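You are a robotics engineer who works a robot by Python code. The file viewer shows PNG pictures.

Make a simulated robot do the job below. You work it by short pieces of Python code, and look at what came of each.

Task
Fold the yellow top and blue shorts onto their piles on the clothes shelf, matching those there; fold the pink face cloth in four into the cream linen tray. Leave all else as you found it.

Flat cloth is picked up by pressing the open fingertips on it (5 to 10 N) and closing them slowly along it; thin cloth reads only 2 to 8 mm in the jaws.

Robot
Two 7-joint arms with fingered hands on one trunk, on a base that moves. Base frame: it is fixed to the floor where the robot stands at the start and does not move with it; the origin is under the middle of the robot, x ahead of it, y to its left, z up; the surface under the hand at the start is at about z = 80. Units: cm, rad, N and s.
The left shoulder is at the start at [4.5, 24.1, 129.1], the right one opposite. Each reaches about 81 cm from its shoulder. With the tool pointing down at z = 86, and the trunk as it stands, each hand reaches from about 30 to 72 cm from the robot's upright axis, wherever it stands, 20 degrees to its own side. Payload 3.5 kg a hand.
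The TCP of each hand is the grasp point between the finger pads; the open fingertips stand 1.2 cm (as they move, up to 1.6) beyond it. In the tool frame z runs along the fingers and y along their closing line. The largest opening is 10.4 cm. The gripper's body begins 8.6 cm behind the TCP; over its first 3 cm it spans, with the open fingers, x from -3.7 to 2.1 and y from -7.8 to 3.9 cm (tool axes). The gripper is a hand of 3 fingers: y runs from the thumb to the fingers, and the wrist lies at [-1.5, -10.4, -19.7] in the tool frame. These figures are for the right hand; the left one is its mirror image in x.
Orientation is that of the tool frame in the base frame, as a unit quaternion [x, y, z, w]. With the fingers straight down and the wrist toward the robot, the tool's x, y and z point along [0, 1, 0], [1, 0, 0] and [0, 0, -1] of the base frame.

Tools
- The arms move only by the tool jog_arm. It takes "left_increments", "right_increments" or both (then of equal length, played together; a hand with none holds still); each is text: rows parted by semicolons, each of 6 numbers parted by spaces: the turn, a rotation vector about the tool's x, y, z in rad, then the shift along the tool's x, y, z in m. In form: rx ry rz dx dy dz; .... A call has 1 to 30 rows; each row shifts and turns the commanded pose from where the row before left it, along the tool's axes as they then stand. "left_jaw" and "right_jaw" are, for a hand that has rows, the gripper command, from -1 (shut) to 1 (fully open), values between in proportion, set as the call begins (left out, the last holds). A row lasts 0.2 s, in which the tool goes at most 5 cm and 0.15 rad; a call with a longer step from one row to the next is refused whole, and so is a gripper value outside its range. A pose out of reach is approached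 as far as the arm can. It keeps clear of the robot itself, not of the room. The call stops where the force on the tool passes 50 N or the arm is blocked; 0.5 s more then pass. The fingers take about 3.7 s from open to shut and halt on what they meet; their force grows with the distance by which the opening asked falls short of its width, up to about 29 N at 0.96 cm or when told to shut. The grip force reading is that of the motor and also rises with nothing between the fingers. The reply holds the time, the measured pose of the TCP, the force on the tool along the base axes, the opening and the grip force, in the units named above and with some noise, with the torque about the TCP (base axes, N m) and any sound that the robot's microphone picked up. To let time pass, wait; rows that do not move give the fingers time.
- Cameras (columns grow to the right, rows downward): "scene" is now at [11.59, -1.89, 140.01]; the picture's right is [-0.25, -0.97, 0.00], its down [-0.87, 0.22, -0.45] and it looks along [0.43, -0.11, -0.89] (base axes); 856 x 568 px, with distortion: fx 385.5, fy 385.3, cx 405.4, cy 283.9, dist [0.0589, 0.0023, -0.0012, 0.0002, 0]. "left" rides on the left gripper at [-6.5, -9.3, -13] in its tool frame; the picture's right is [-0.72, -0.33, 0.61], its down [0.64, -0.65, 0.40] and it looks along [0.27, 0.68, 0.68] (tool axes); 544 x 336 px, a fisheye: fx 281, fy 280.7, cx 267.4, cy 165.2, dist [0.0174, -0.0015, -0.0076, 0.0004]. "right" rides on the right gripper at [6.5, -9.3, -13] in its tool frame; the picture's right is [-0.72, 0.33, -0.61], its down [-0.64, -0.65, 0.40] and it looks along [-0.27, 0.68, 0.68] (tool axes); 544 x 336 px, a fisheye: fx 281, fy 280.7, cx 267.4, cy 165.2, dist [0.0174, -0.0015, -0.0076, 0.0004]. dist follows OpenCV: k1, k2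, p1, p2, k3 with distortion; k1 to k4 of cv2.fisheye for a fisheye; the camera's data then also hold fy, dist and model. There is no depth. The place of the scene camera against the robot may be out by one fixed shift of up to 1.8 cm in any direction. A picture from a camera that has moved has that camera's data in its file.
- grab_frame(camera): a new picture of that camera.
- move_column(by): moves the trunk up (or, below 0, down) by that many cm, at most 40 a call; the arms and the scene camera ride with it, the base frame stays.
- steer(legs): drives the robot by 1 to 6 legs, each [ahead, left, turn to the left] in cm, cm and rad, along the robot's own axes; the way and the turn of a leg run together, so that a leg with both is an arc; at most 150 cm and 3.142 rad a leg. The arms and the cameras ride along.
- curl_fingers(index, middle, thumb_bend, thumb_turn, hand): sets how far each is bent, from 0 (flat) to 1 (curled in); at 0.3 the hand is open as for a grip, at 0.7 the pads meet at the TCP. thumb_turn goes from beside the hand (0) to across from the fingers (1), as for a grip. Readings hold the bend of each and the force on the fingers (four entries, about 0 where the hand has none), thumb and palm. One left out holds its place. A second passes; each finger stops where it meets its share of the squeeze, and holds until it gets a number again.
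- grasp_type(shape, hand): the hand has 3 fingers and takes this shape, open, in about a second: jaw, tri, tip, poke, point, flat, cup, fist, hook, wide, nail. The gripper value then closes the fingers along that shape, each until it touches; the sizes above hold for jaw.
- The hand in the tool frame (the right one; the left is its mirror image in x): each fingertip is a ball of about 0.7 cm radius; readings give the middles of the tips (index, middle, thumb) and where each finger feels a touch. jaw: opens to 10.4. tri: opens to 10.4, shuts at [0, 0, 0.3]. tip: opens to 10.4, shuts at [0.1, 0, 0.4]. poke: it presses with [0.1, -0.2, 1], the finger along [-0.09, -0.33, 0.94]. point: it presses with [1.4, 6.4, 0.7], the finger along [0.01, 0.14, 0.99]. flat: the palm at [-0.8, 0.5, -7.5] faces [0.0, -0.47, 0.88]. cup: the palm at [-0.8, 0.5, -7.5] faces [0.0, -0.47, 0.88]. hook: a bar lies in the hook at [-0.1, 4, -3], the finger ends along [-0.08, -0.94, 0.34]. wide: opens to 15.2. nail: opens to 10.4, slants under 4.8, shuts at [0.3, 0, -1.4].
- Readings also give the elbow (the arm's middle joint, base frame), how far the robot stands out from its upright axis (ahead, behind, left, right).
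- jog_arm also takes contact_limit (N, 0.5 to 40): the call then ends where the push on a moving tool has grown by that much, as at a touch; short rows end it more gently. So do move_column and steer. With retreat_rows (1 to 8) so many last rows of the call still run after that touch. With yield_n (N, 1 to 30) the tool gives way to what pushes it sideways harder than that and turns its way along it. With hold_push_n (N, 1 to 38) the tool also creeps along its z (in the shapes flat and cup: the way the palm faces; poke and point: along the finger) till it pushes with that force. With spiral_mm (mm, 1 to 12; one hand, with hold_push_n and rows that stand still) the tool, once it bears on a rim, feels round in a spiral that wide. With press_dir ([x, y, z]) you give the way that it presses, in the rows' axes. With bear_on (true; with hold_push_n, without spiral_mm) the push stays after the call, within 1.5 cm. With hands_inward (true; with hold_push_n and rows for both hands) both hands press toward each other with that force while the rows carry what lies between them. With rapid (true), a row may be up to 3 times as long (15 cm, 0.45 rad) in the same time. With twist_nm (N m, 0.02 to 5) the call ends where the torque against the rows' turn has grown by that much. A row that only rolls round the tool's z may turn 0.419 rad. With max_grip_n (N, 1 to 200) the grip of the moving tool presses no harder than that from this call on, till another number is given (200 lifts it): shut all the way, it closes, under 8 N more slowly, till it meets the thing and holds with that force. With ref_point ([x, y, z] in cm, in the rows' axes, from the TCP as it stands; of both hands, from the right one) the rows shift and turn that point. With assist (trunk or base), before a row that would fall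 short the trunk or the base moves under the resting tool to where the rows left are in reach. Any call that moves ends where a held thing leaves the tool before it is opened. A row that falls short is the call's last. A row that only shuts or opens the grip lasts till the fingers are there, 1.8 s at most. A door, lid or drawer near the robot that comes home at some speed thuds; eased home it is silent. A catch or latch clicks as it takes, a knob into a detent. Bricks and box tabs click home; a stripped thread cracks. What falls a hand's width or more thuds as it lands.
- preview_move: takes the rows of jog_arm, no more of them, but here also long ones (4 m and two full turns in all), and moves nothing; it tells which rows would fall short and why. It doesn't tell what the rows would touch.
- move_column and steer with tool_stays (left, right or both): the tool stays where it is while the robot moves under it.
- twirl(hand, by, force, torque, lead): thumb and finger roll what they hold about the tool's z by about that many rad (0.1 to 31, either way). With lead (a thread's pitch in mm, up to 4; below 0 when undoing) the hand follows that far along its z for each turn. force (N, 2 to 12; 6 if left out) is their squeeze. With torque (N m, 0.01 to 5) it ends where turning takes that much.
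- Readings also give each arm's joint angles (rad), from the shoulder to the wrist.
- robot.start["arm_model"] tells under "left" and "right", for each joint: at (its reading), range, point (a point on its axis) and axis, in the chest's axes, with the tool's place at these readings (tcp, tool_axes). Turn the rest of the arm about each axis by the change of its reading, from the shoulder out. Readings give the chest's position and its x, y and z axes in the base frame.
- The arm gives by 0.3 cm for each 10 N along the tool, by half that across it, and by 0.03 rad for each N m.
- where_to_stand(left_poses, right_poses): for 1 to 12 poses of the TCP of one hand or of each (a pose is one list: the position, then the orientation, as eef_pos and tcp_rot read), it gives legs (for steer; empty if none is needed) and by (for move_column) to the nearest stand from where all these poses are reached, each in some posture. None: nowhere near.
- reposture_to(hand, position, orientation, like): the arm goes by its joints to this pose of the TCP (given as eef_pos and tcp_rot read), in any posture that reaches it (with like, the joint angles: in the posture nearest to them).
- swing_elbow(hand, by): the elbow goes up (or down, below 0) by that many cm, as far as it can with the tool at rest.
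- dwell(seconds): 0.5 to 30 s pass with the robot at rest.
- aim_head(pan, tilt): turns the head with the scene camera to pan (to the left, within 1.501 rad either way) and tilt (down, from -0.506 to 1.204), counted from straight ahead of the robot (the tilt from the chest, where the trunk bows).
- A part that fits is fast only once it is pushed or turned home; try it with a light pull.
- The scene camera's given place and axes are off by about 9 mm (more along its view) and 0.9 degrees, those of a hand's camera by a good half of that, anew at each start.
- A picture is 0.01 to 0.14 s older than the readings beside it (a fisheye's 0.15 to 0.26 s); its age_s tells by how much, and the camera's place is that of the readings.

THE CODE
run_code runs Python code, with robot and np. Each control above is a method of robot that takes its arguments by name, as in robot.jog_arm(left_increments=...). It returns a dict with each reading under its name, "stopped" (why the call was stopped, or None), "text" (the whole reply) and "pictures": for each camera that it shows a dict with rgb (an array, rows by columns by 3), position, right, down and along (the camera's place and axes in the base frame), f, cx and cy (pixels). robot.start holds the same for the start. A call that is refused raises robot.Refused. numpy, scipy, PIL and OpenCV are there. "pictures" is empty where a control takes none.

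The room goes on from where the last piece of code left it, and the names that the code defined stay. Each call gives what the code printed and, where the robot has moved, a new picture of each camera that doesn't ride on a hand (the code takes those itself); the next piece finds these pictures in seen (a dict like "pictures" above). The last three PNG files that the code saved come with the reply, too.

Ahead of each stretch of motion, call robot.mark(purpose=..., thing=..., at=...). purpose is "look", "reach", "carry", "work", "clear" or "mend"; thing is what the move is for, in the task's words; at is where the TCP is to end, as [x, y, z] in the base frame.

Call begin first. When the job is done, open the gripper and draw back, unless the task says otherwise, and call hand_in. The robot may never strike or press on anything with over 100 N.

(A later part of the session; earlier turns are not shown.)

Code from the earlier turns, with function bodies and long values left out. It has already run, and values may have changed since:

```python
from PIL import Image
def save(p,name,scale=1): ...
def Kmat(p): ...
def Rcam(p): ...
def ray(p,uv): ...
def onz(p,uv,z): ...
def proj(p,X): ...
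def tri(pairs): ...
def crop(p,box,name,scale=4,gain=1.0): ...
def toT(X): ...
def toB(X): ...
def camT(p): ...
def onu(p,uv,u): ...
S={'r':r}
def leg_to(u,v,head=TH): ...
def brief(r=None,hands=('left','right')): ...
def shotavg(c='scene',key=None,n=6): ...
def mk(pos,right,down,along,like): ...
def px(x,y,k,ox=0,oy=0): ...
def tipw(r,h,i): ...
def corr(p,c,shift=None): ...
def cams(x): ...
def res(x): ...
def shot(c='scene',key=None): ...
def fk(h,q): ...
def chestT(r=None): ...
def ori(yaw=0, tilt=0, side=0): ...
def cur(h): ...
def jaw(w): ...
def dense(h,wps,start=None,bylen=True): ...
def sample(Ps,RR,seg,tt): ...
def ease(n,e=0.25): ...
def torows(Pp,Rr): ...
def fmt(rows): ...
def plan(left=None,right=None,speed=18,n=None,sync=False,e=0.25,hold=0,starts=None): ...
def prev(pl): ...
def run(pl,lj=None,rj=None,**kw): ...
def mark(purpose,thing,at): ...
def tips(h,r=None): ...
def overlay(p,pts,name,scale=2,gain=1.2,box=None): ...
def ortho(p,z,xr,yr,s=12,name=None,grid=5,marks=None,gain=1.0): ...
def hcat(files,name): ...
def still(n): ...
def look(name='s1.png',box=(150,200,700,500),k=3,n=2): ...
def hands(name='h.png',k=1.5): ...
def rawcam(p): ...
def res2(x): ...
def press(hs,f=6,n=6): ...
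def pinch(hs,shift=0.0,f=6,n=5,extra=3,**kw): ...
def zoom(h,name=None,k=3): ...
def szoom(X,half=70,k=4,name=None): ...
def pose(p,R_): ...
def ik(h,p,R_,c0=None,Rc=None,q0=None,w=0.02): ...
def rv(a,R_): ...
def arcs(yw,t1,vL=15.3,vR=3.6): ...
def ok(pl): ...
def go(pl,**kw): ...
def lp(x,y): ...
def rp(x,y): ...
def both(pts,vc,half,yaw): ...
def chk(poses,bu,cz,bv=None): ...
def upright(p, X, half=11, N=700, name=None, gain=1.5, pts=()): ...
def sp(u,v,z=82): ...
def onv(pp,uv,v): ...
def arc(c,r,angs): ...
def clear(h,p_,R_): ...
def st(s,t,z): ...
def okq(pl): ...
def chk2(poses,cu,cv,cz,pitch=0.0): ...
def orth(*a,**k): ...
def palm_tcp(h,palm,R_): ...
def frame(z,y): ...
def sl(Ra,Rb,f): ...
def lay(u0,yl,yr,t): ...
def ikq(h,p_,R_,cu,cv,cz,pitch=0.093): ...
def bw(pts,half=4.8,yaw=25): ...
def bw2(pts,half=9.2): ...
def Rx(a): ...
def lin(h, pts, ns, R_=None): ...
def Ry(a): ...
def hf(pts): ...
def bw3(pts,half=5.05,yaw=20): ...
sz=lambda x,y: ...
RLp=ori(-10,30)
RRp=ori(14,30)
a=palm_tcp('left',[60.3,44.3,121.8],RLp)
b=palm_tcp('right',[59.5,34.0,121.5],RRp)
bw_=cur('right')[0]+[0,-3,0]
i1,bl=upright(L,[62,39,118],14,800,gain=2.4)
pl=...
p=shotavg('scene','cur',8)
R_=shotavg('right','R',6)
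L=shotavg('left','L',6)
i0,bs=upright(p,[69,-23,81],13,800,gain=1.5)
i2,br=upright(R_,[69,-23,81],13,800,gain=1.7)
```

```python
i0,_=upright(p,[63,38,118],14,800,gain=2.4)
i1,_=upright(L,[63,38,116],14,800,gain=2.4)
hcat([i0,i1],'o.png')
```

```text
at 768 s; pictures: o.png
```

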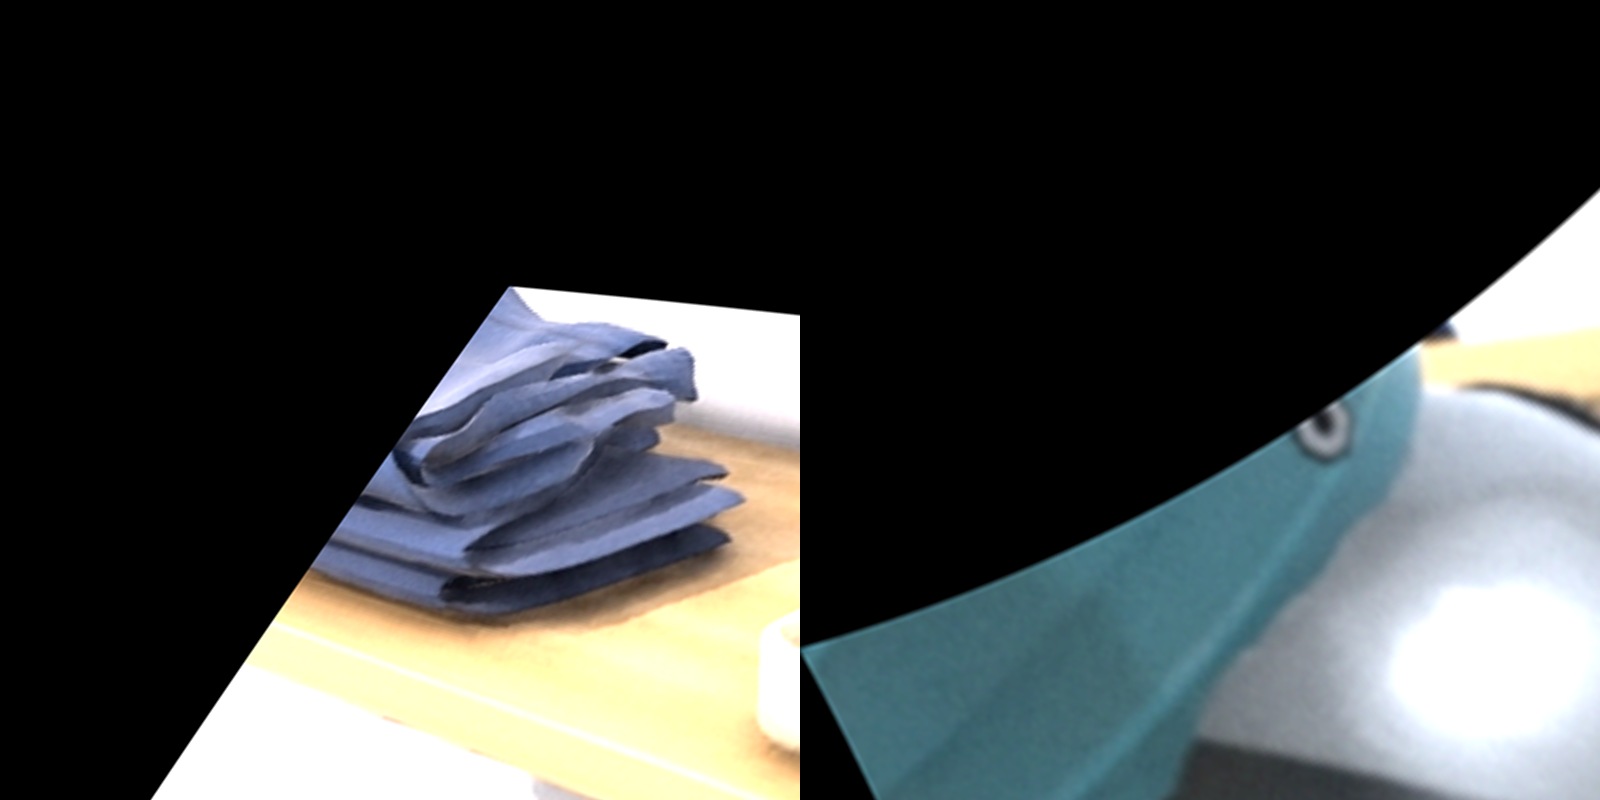

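```python
_,bs=upright(p,[69,-23,81],13,800,gain=1.5)
i1,bl=upright(L,[69,-23,81],13,800,gain=1.7)
for nm,a,b in [('C1',(752,346),(782,448)),('C2',(390,556),(315,528)),('loop',(495,335),(470,340)),('edgeR',(575,460),(555,492)),('bend',(530,530),(455,538)),('topR',(575,195),(662,283)),('nearL',(145,578),(75,478)),('roll',(420,512),(365,485))]:
    print(nm,tri([(p,bs(*a)),(R_,br(*b))]))
hcat([orth(p,80.5,(55,80),(-38,-10),s=30,gain=1.5),i1],'o.png')
```

```text
C1 (array([ 69.08, -35.33,  80.17]), [0.06, 0.06])
C2 (array([ 63.67, -21.15,  79.57]), [0.05, 0.05])
loop (array([ 67.3 , -25.49,  84.47]), [0.21, 0.21])
edgeR (array([ 66.14, -28.14,  79.7 ]), [0.09, 0.09])
bend (array([ 62.96, -25.47,  80.17]), [0.1, 0.1])
topR (array([ 76.11, -31.4 ,  82.24]), [0.08, 0.08])
nearL (array([ 64.26, -13.56,  80.28]), [0.0, 0.0])
roll (array([ 64.58, -22.45,  80.48]), [0.11, 0.11])
at 768 s; pictures: o.png
```

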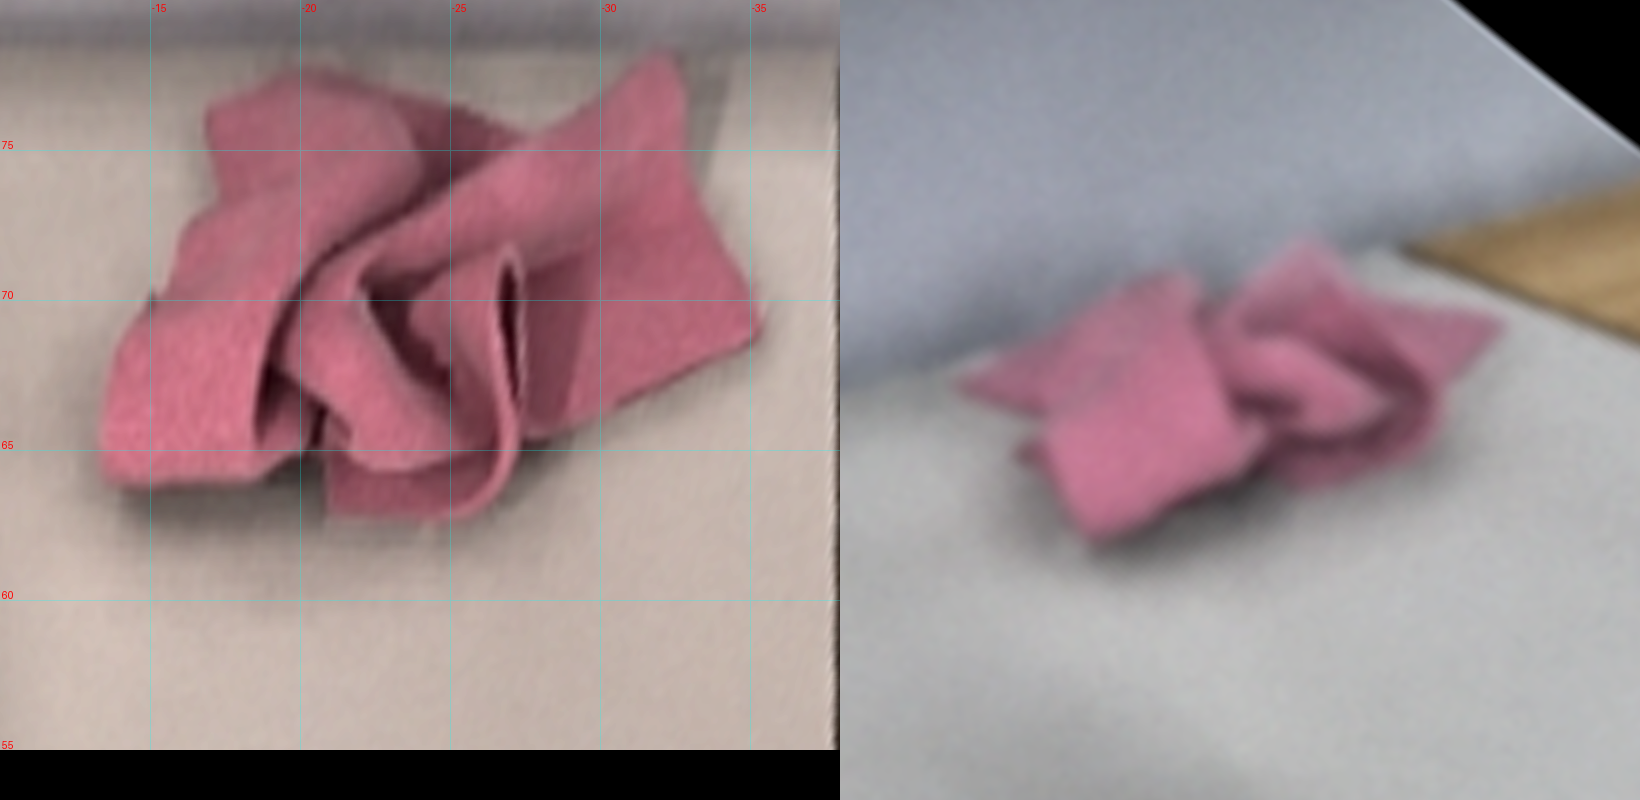

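```python
mark('reach','pink face cloth',[69,-33.3,81.4])
S['r']=robot.steer(legs=[leg_to(-0.4,-7.5)]); brief()
RC=ori(10,7)
pl=plan(right=[([55,-33.5,88],ori(10,14)),([66,-33.4,86],ori(10,10)),([69.0,-33.4,83.6],RC)],speed=13); print(okq(pl))
print(okq(plan(right=[([55,-33.5,88],ori(10,14)),([66,-33.4,86],ori(10,10)),([69.2,-33.4,81.0],RC)],speed=13)))
go(pl); brief(hands=('right',))
tr=tips('right'); print(tr.round(2)); b=tr.copy(); b[:,2]=80.5
R_=shotavg('right','R',4); i2,br=upright(R_,[68,-31,81],8,800,gain=1.7,pts=list(b),name='h.png')
```

```text
t 768.9 stopped: None
left pos [38.81 11.61 95.42] y [ 0.84 -0.48  0.26] z [ 0.22 -0.13 -0.97] F [-1.17 -0.82 -0.1 ] w 3.24 gf 0.1 elbow [  6.88  39.71 105.8 ]
right pos [ 43.01 -34.45  95.39] y [0.95 0.16 0.26] z [ 0.26  0.04 -0.97] F [-0.81 -1.43  0.2 ] w 3.28 gf 0.0 elbow [  8.34 -58.25 111.2 ]
base [ 0.14 -7.37] -0.002 chest [  3.22  -7.56 125.43] travel [-34.8, 40.6] head [0.0, 0.867]
True
True
t 772.2 stopped: None
right pos [ 68.97 -33.34  83.67] y [0.98 0.17 0.12] z [ 0.12  0.02 -0.99] F [-1.18 -1.58  0.2 ] w 3.28 gf 0.1 elbow [ 29.76 -39.32 109.3 ]
base [ 0.14 -7.37] -0.002 chest [  3.17  -7.5  125.43] travel [-34.8, 40.6] head [0.0, 0.867]
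[[ 71.09 -32.36  83.54]
 [ 71.47 -34.02  83.5 ]
 [ 66.77 -33.7   83.  ]]
at 772 s; pictures: scene, h.png
```

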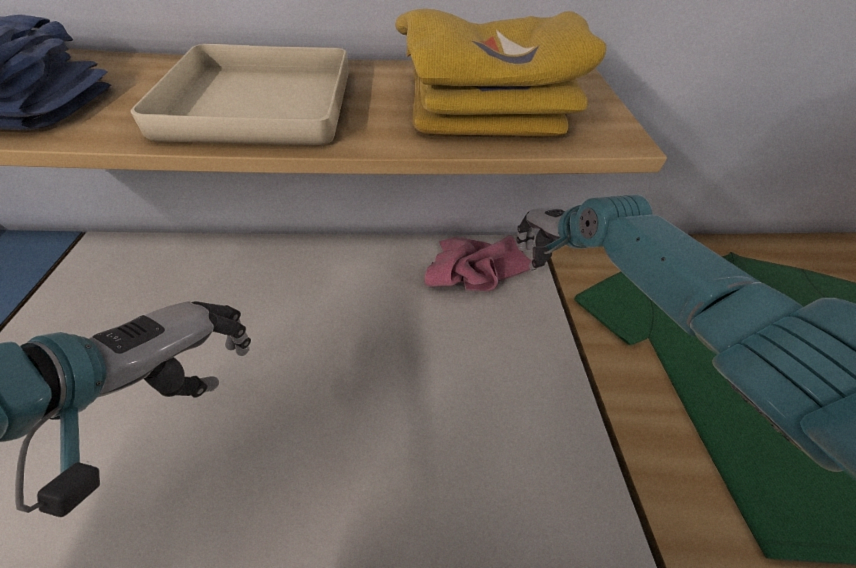

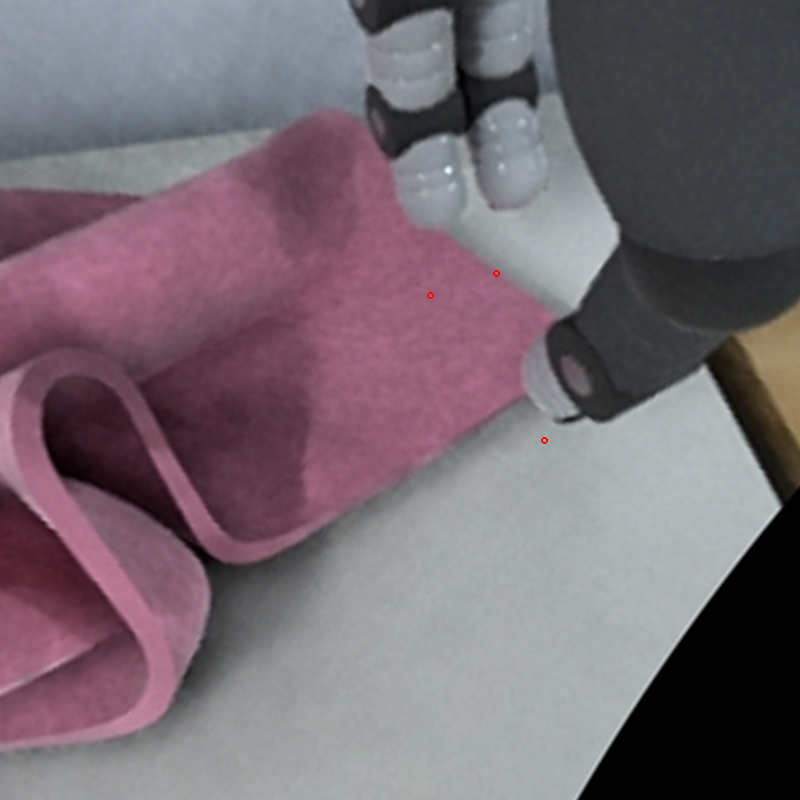

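```python
go(plan(right=[[68.9,-33.0,81.8]],n=4)); press(['right'],6,7); print(tips('right').round(2))
pinch(['right'],shift=0.0,f=6,n=5,extra=4,max_grip_n=15); brief(hands=('right',))
mark('work','pink face cloth',[40,-18,118])
go(plan(right=[[68.7,-33,83.5],([66,-32.5,86.5],ori(10,10))],speed=10)); brief(hands=('right',))
R_=shotavg('right','R',4); i2,br=upright(R_,[67,-28,83],11,800,gain=1.7,name='h.png')
```

```text
[[ 71.22 -32.01  81.43]
 [ 71.59 -33.67  81.39]
 [ 66.77 -33.4   81.01]]
t 777.5 stopped: None
right pos [ 69.18 -32.92  81.53] y [0.98 0.17 0.13] z [ 0.13  0.02 -0.99] F [-1.95 -1.8   8.3 ] w 0.0 gf 15.0 elbow [ 30.78 -36.6  109.9 ]
base [ 0.14 -7.37] -0.002 chest [  3.04  -7.48 125.45] travel [-34.8, 40.6] head [0.0, 0.867]
t 778.8 stopped: None
right pos [ 65.86 -32.57  86.08] y [0.97 0.17 0.17] z [ 0.16  0.02 -0.99] F [-1.87 -1.23 -1.1 ] w 0.0 gf 14.9 elbow [ 25.89 -43.77 106.9 ]
base [ 0.14 -7.37] -0.002 chest [  3.16  -7.51 125.43] travel [-34.9, 40.6] head [0.0, 0.867]
at 779 s; pictures: scene, h.png
```

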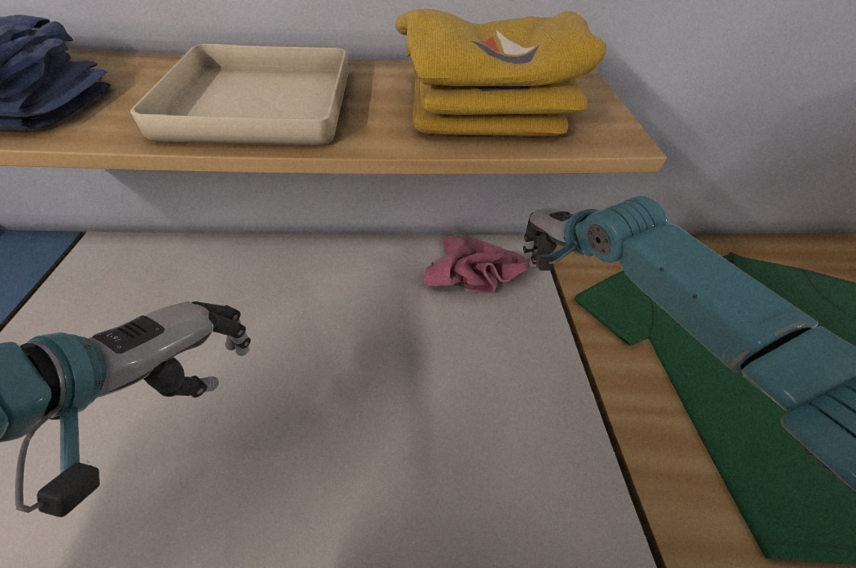

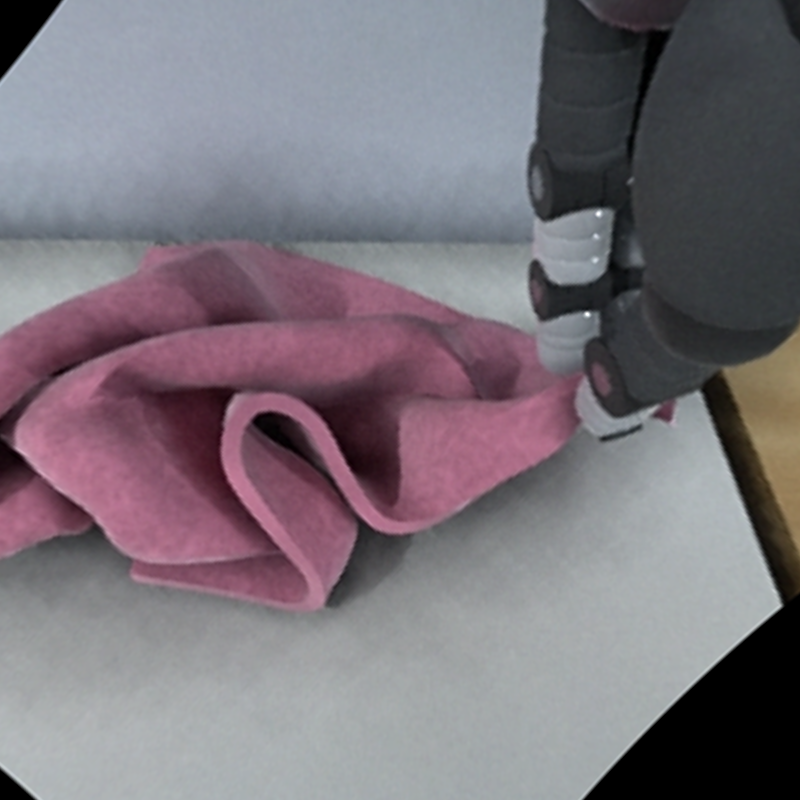

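```python
pl=plan(right=[([56,-30,89],ori(14,14)),([47,-25,95],ori(20,20)),([44.5,-20,104],ori(25,26))],speed=15); print(okq(pl))
go(pl); brief(hands=('right',))
S['r']=robot.steer(legs=[leg_to(-10,-5)]); brief()
pl=plan(right=[([39,-13,114],ori(32,32)),([42,-10,122],ori(38,36))],speed=15); print(okq(pl))
go(pl); brief(hands=('right',))
robot.dwell(seconds=1.0)
p=shotavg('scene','cur',4); L=shotavg('left','L',3)
i0,bs=upright(p,[42,-10,103],22,800,gain=1.5)
i1,bl=upright(L,[42,-10,100],22,800,gain=1.7)
hcat([i0,i1],'h.png')
```

```text
True
t 782.2 stopped: None
right pos [ 44.38 -20.01 104.  ] y [0.81 0.38 0.44] z [ 0.4   0.19 -0.9 ] F [-0.67 -0.72 -0.3 ] w 0.0 gf 14.9 elbow [ 16.32 -51.18 105.2 ]
base [ 0.14 -7.37] -0.002 chest [  3.11  -7.51 125.52] travel [-34.9, 40.6] head [0.0, 0.867]
t 783.9 stopped: None
left pos [28.49 14.   95.44] y [ 0.84 -0.48  0.26] z [ 0.23 -0.13 -0.97] F [0.07 0.35 0.5 ] w 3.24 gf 0.1 elbow [ -3.51  41.95 105.8 ]
right pos [ 34.16 -17.65 104.  ] y [0.81 0.38 0.44] z [ 0.4   0.19 -0.9 ] F [-1.3  -0.77 -0.7 ] w 0.0 gf 14.5 elbow [  6.25 -48.93 105.2 ]
base [-10.21  -5.26] 0.006 chest [ -7.13  -5.21 125.51] travel [-34.9, 40.5] head [0.0, 0.867]
True
t 787.3 stopped: None
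right pos [ 42.15 -10.05 121.95] y [0.64 0.5  0.59] z [ 0.46  0.36 -0.81] F [-1.45 -0.94 -1.3 ] w 0.0 gf 14.3 elbow [ 19.1  -42.09 112.3 ]
base [-10.26  -5.25] 0.006 chest [ -7.11  -5.23 125.51] travel [-34.9, 40.5] head [0.0, 0.867]
at 791 s; pictures: scene, h.png
```

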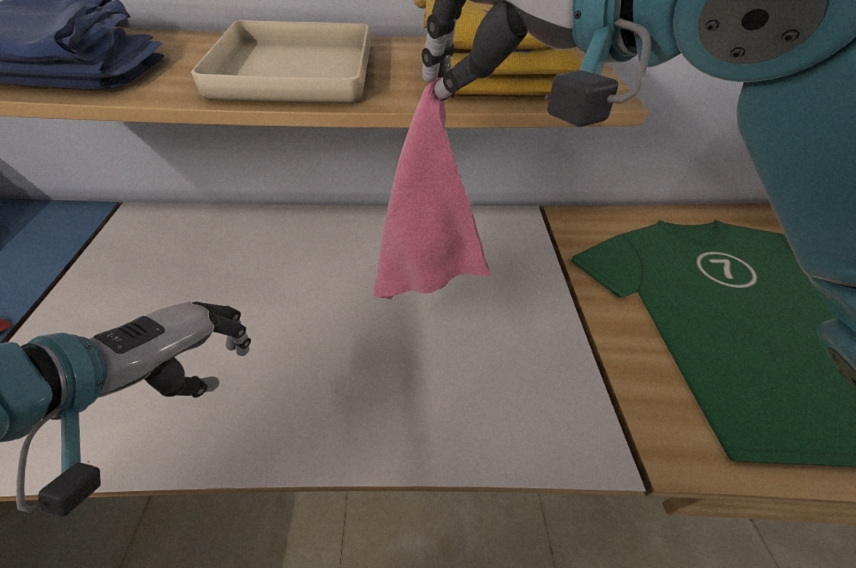

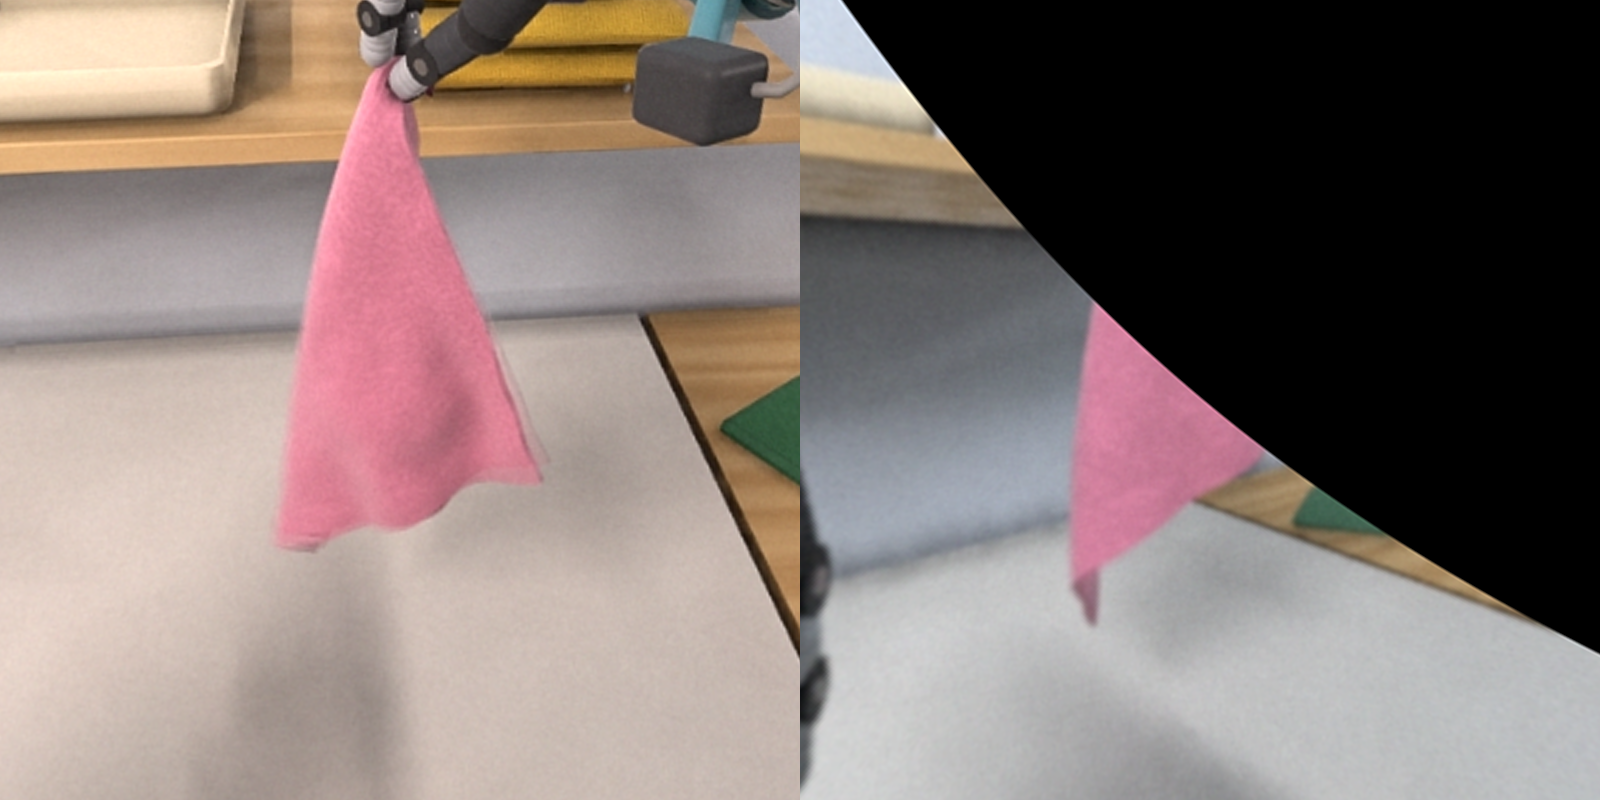

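```python
p=shotavg('scene','cur',3); L=shotavg('left','L',3); R_=shotavg('right','R',3)
i0,bs=upright(p,[42,-10,100],20,700,gain=1.5)
i1,bl=upright(L,[42,-10,95],20,700,gain=1.7)
i2,br=upright(R_,[42,-10,102],20,700,gain=1.7)
hcat([i0,i1,i2],'h.png')
print(np.round(p['position'],1),np.round(L['position'],1),np.round(R_['position'],1))
```

```text
[  5.5  -6.7 135.8] [ 14.6  14.2 105.7] [ 26.7 -13.9 127. ]
at 792 s; pictures: none, as the robot has not moved
```

```python
im=Image.new('RGB',(2100,700)); [im.paste(x,(700*i,0)) for i,x in enumerate([i0,i1,i2])]; im.save('hang.png')
```

```text
at 792 s; pictures: none, as the robot has not moved
```

```python
hcat([i0,i1],'h.png'); i2.save('o.png')
```

```text
at 792 s; pictures: h.png, o.png
```

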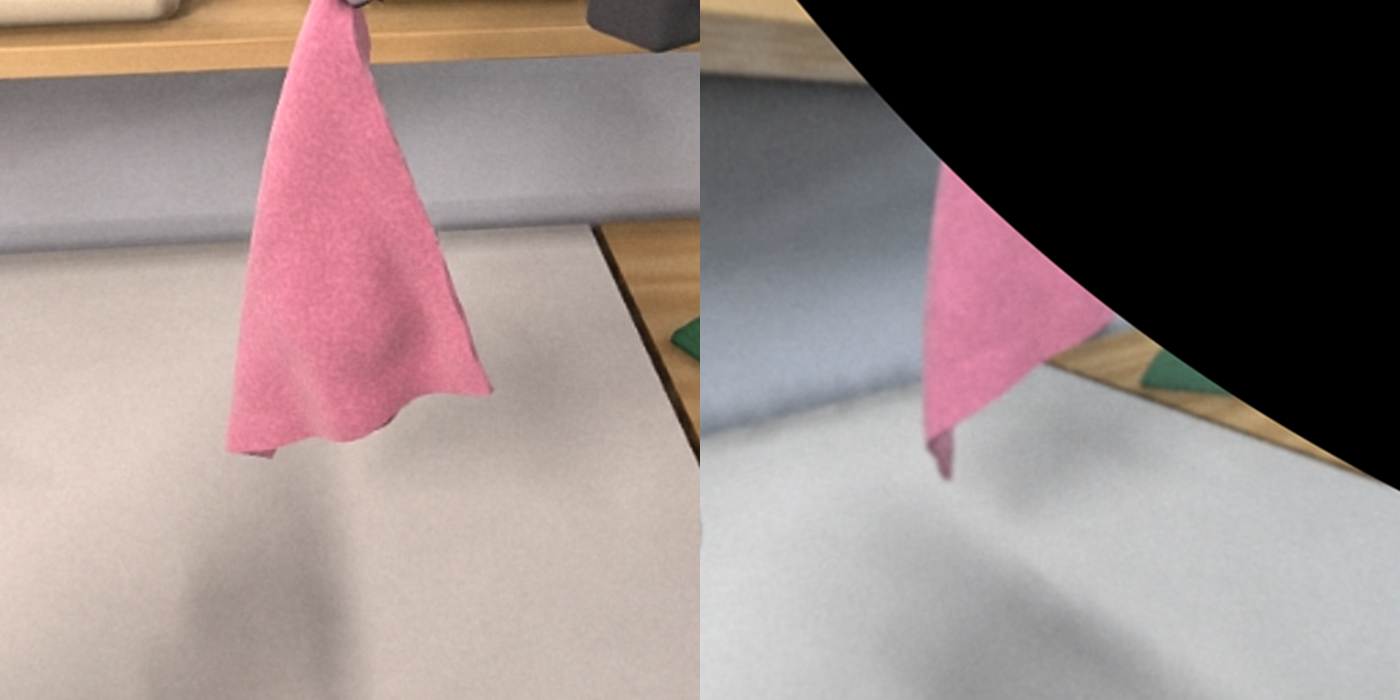

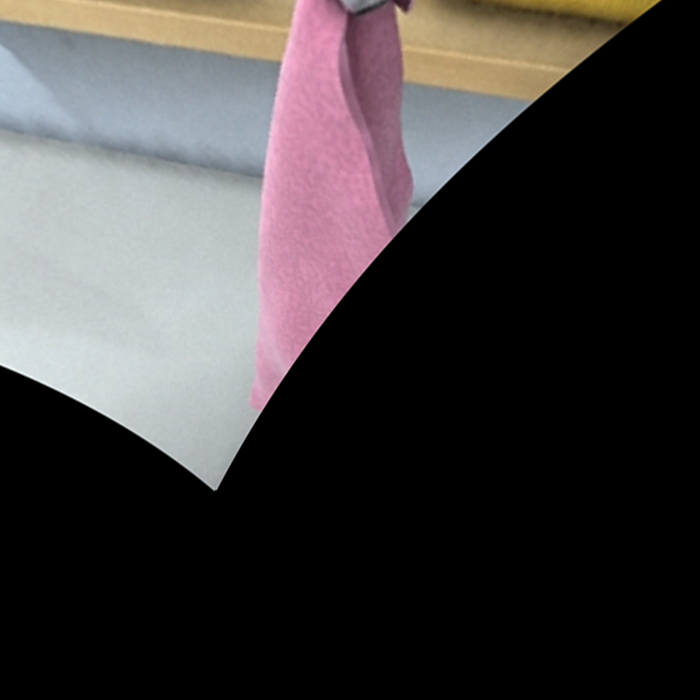

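```python
B_,res=tri([(p,bs(273,457)),(L,bl(250,480))]); g=tips('right').mean(0); print('bottom',B_,res,'grip',g.round(1),np.linalg.norm(B_-g))
print('fold low',tri([(p,bs(226,450)),(L,bl(226,440)),(R_,br(252,405))]))
print('edge pt',tri([(p,bs(425,395)),(L,bl(390,332))]))
o=np.array(p['position']); X=onz(p,bs(493,392),90)[0]; d=(X-o)/np.linalg.norm(X-o)
for t in (42,45,48,51,54,57): q=o+t*d; print(t,q.round(1),round(np.linalg.norm(q-g),1))
```

```text
bottom [44.96 -4.88 87.34] [0.09, 0.09] grip [ 42.6 -10.  121.6] 34.68218614726866
fold low (array([42.14, -2.1 , 91.57]), [0.11, 0.36, 0.41])
edge pt (array([ 43.14, -14.65,  94.87]), [0.27, 0.27])
42 [ 33.1 -15.8 105.5] 19.6
45 [ 35.  -16.5 103.3] 20.8
48 [ 37.  -17.1 101.2] 22.3
51 [ 39.  -17.8  99. ] 24.2
54 [ 40.9 -18.4  96.8] 26.2
57 [ 42.9 -19.1  94.7] 28.4
at 792 s; pictures: none, as the robot has not moved
```

```python
mark('reach','pink face cloth',[35,-8.5,96])
RP=ori(-45,8); RLq=ori(-100,0,52)
Rw=[([42.5,-10.5,121],ori(0,22)),([43,-11,120],RP)]
Lw=[([27,6,98],sl(cur('left')[1],RLq,.5)),([27.5,-4,101],RLq)]
pl=plan(left=Lw,right=Rw,speed=12,sync=True); print(okq(pl))
go(pl,lj=jaw(4.0)); brief(); print(np.round(S['r']['left_joint angles'],2),np.round(S['r']['right_joint angles'],2))
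```

```text
left hand would fall short: row 9 (row 9: joint 4 at its end (1 is at the shoulder); short by 1.1 cm and 0.087
left hand would fall short: row 9 (row 9: joint 4 at its end (1 is at the shoulder); short by 1.1 cm and 0.087 rad; another posture of the arm reaches the last pose; with assist the robot looks for a place from which the rows are in reach)
left fingertips at the last pose, as now bent (base frame): [[22.5, -16.3, 100.3], [23.4, -16.9, 101.6], [25.3, -12.5, 100.8]]
right fingertips at the last pose, as now bent (base frame): [[35.9, -27.4, 119.6], [34.5, -27.8, 119.5], [35.0, -26.1, 119.4]]
Traceback (most recent call last):
  File "code248", line 6, in <module>
    go(pl,lj=jaw(4.0)); brief(); print(np.round(S['r']['left_joint angles'],2),np.round(S['r']['right_joint angles'],2))
    ~~^^^^^^^^^^^^^^^^
  File "code43", line 9, in go
    if not ok(pl): raise RuntimeError('short')
                   ^^^^^^^^^^^^^^^^^^^^^^^^^^^
RuntimeError: short
at 792 s; pictures: scene
```

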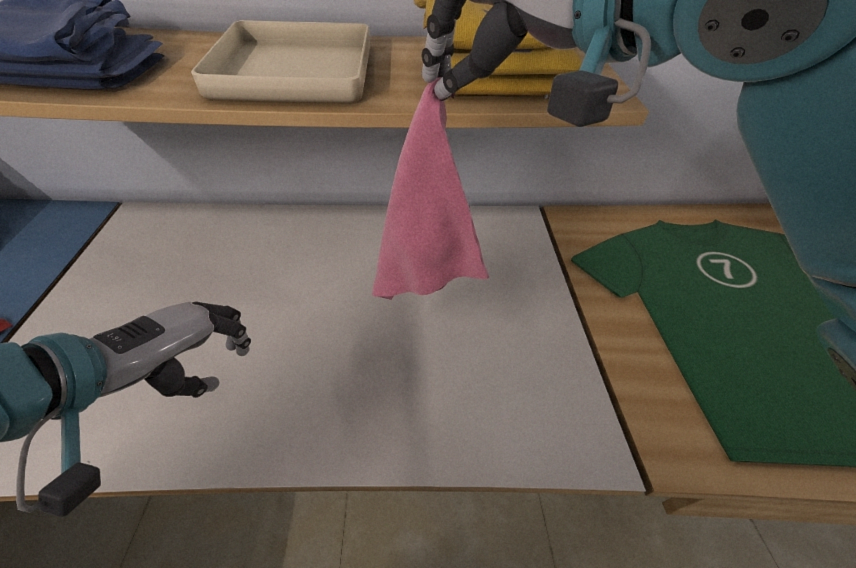

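```python
p=shotavg('scene','cur',3); L=shotavg('left','L',3)
i0,bs=upright(p,[38,-10,98],15,800,gain=1.5)
i1,bl=upright(L,[38,-10,96],15,800,gain=1.7)
hcat([i0,i1],'h.png')
```

```text
at 792 s; pictures: h.png
```

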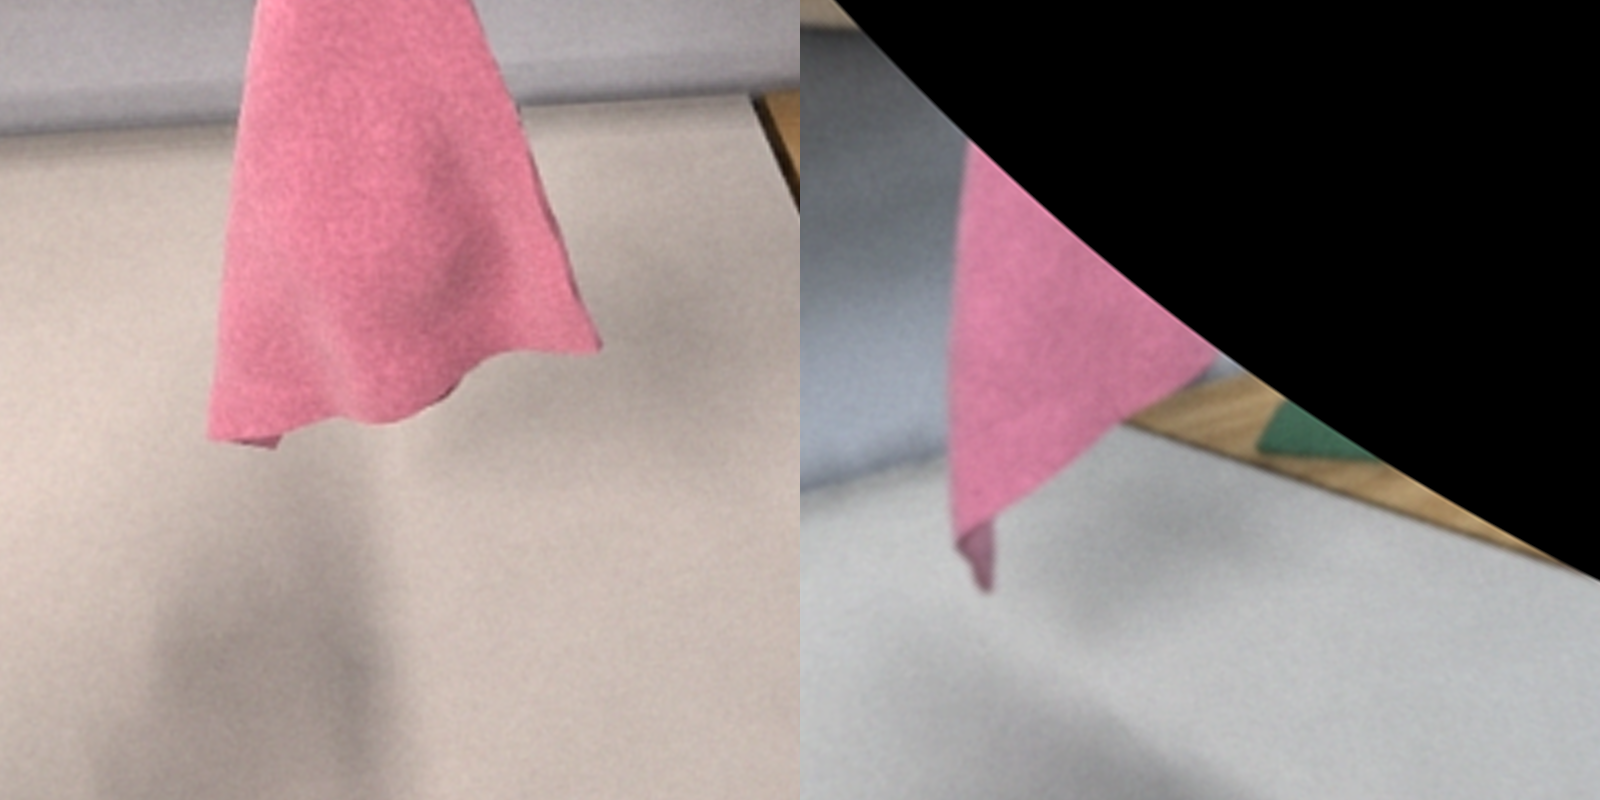

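```python
RP=ori(-45,8); RLq=ori(-100,0,45)
Rw=[([43,-10.5,120.5],ori(0,22)),([44,-11,119],RP)]
Lw=[([29,5,96],sl(cur('left')[1],RLq,.5)),([29,-5,98.5],RLq)]
pl=plan(left=Lw,right=Rw,speed=12,sync=True); print(okq(pl))
go(pl,lj=jaw(4.0)); brief(); print(np.round(S['r']['left_joint angles'],2),np.round(S['r']['right_joint angles'],2))
```

```text
True
t 797.6 stopped: None
left pos [28.98 -5.01 98.44] y [-0.17 -0.98 -0.  ] z [ 0.69 -0.12 -0.71] F [ 3.97 -4.51  0.  ] w 3.94 gf 0.1 elbow [ 11.24  32.98 104.2 ]
right pos [ 43.98 -11.   119.03] y [ 0.7  -0.7   0.14] z [ 0.1  -0.1  -0.99] F [-0.78 -0.98  2.2 ] w 0.0 gf 15.4 elbow [ 23.93 -28.86 134.1 ]
base [-10.26  -5.25] 0.006 chest [ -7.1   -5.23 125.5 ] travel [-34.9, 40.5] head [0.0, 0.867]
[ 0.7   0.57 -1.06  2.32  0.52 -1.08 -0.61] [ 1.96  0.08 -1.57  1.38  1.12 -2.    1.9 ]
at 798 s; pictures: scene
```

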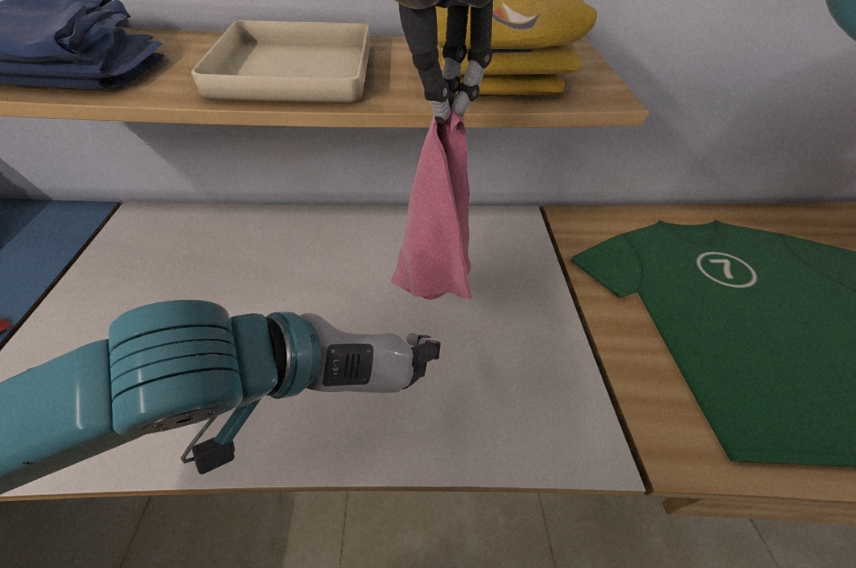

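```python
p=shotavg('scene','cur',3); L=shotavg('left','L',3)
i0,bs=upright(p,[41,-12,98],15,800,gain=1.5)
i1,bl=upright(L,[41,-12,96],15,800,gain=1.7)
hcat([i0,i1],'h.png'); print(np.round(L['position'],1))
```

```text
[ 16.8   6.4 103. ]
at 798 s; pictures: h.png
```

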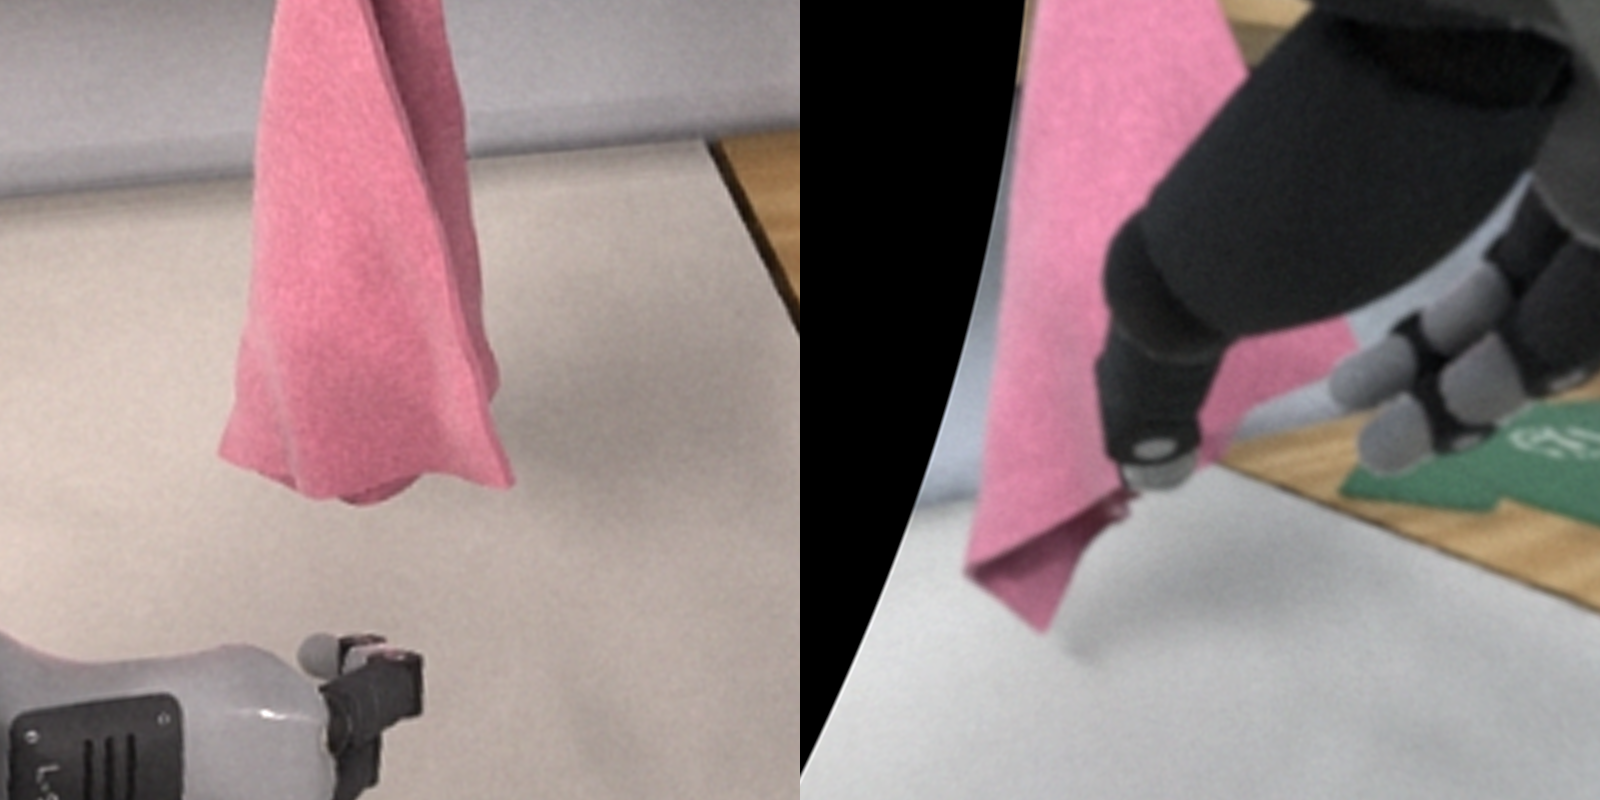

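```python
print('corner',tri([(p,bs(514,487)),(L,bl(572,362))]))
print('edge up',tri([(p,bs(490,405)),(L,bl(548,318))]))
print('lower edge',tri([(p,bs(425,473)),(L,bl(445,412))]))
print('fold low',tri([(p,bs(219,456)),(L,bl(165,572))]))
g=tips('right').mean(0); print(g)
```

```text
corner (array([ 36.03, -15.49,  97.91]), [0.24, 0.24])
edge up (array([ 37.78, -15.29,  99.62]), [0.87, 0.87])
lower edge (array([ 39.18, -12.68,  95.79]), [0.01, 0.01])
fold low (array([47.33, -4.81, 88.78]), [0.1, 0.1])
[ 43.81 -11.28 118.53]
at 798 s; pictures: none, as the robot has not moved
```

```python
Pp=np.array([37.8,-14.2,98.5])
for o_ in [(-60,0,42),(-68,0,40),(-75,0,38)]:
    Rq=ori(*o_); T_=Pp+0.5*Rq[:,1]-0.3*Rq[:,2]
    pre=T_-np.array([0.79,0.61,0])*4.2+[0,0,1]
    r_=okq(plan(left=[([30,-12.5,99.3],sl(cur('left')[1],Rq,.6)),(pre,Rq),(T_,Rq)],speed=10)); print(o_,r_)
    if r_ is True: break
go(plan(left=[([30,-12.5,99.3],sl(cur('left')[1],Rq,.6)),(pre,Rq)],speed=10)); brief(hands=('left',)); print(tips('left').round(1))
p=shotavg('scene','cur',3); L=shotavg('left','L',3)
fut=list(tips('left')+(T_-pre))
i0,bs=upright(p,[37,-15,98],7,800,gain=1.5,pts=fut)
i1,bl=upright(L,[37,-15,98],7,800,gain=1.7,pts=fut)
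hcat([i0,i1],'h.png')
```

```text
(-60, 0, 42) True
t 801.0 stopped: None
left pos [ 34.52 -17.32  99.73] y [ 0.5  -0.87 -0.  ] z [ 0.58  0.34 -0.74] F [ 2.38 -2.8   0.1 ] w 3.94 gf 0.1 elbow [ 17.02  11.87 105.9 ]
base [-10.26  -5.25] 0.006 chest [ -7.11  -5.24 125.44] travel [-34.9, 40.5] head [0.0, 0.867]
[[ 35.7 -19.7  99.1]
 [ 36.8 -19.1 100.1]
 [ 33.3 -15.   99.5]]
at 801 s; pictures: scene, h.png
```

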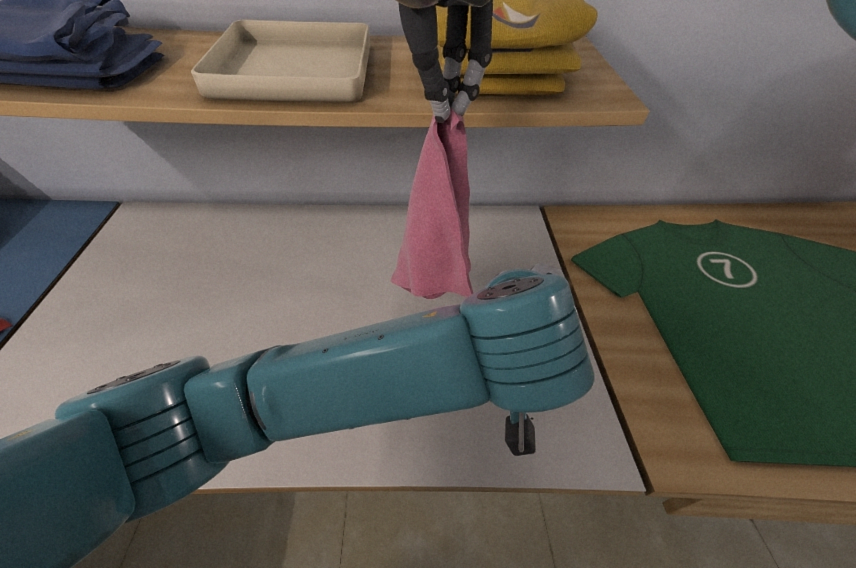

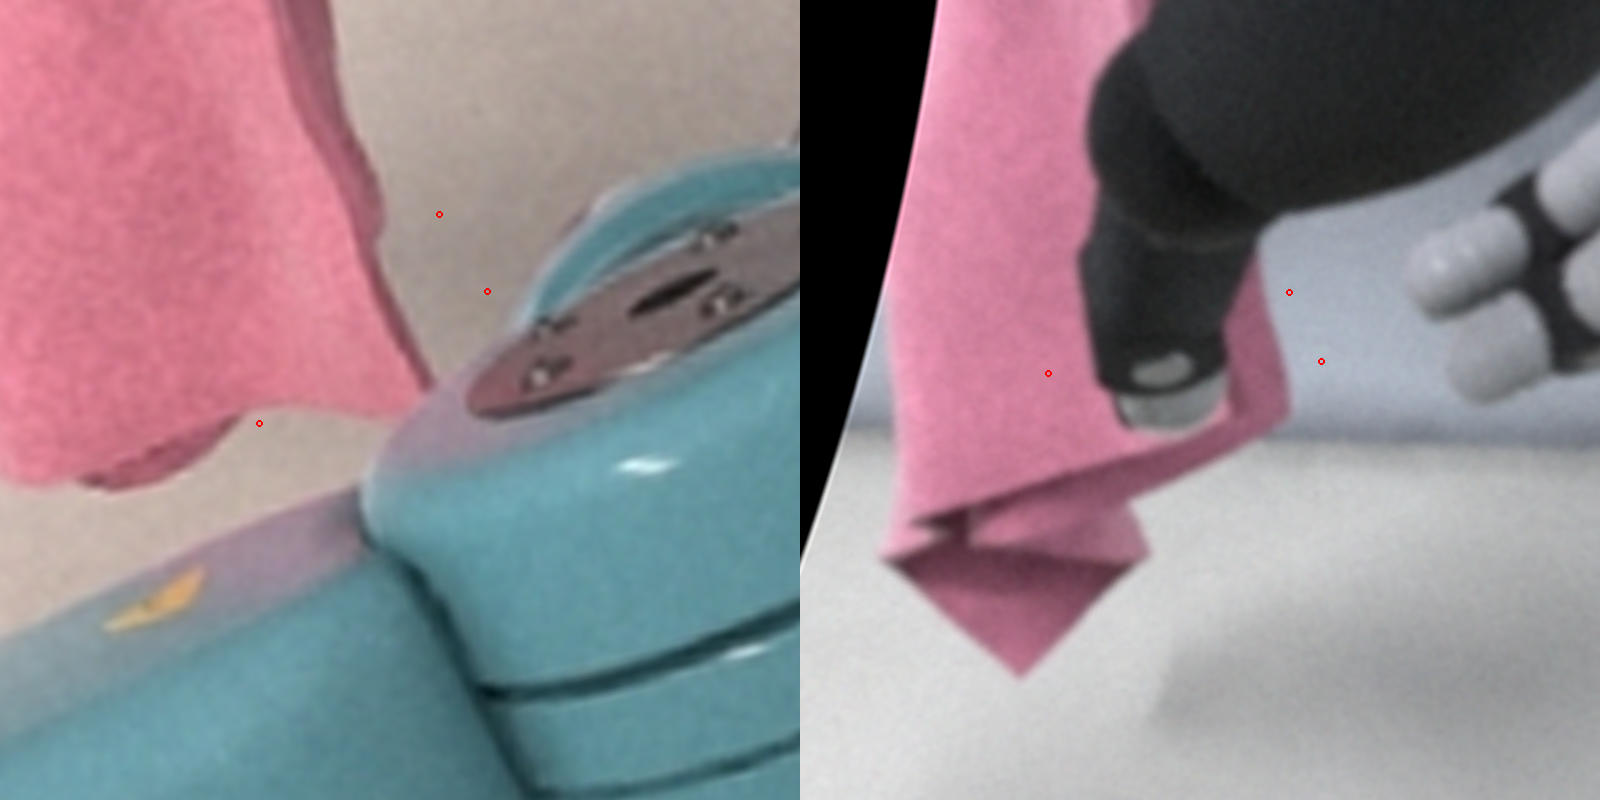

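```python
print('corner',tri([(p,bs(452,425)),(L,bl(490,413))]))
print('e1',tri([(p,bs(385,300)),(L,bl(462,265))]))
print('low1',tri([(p,bs(290,408)),(L,bl(430,415))]), tri([(p,bs(290,408)),(L,bl(330,500))]))
print(T_,np.round(L['position'],1))
```

```text
corner (array([ 36.48, -16.18,  97.85]), [0.41, 0.41])
e1 (array([ 37.72, -15.47, 100.07]), [0.59, 0.59])
low1 (array([ 38.87, -14.41,  96.65]), [1.09, 1.09]) (array([ 39.95, -13.48,  94.74]), [0.17, 0.17])
[ 37.88 -14.73  98.72] [ 18.1 -16.3 105. ]
at 801 s; pictures: none, as the robot has not moved
```

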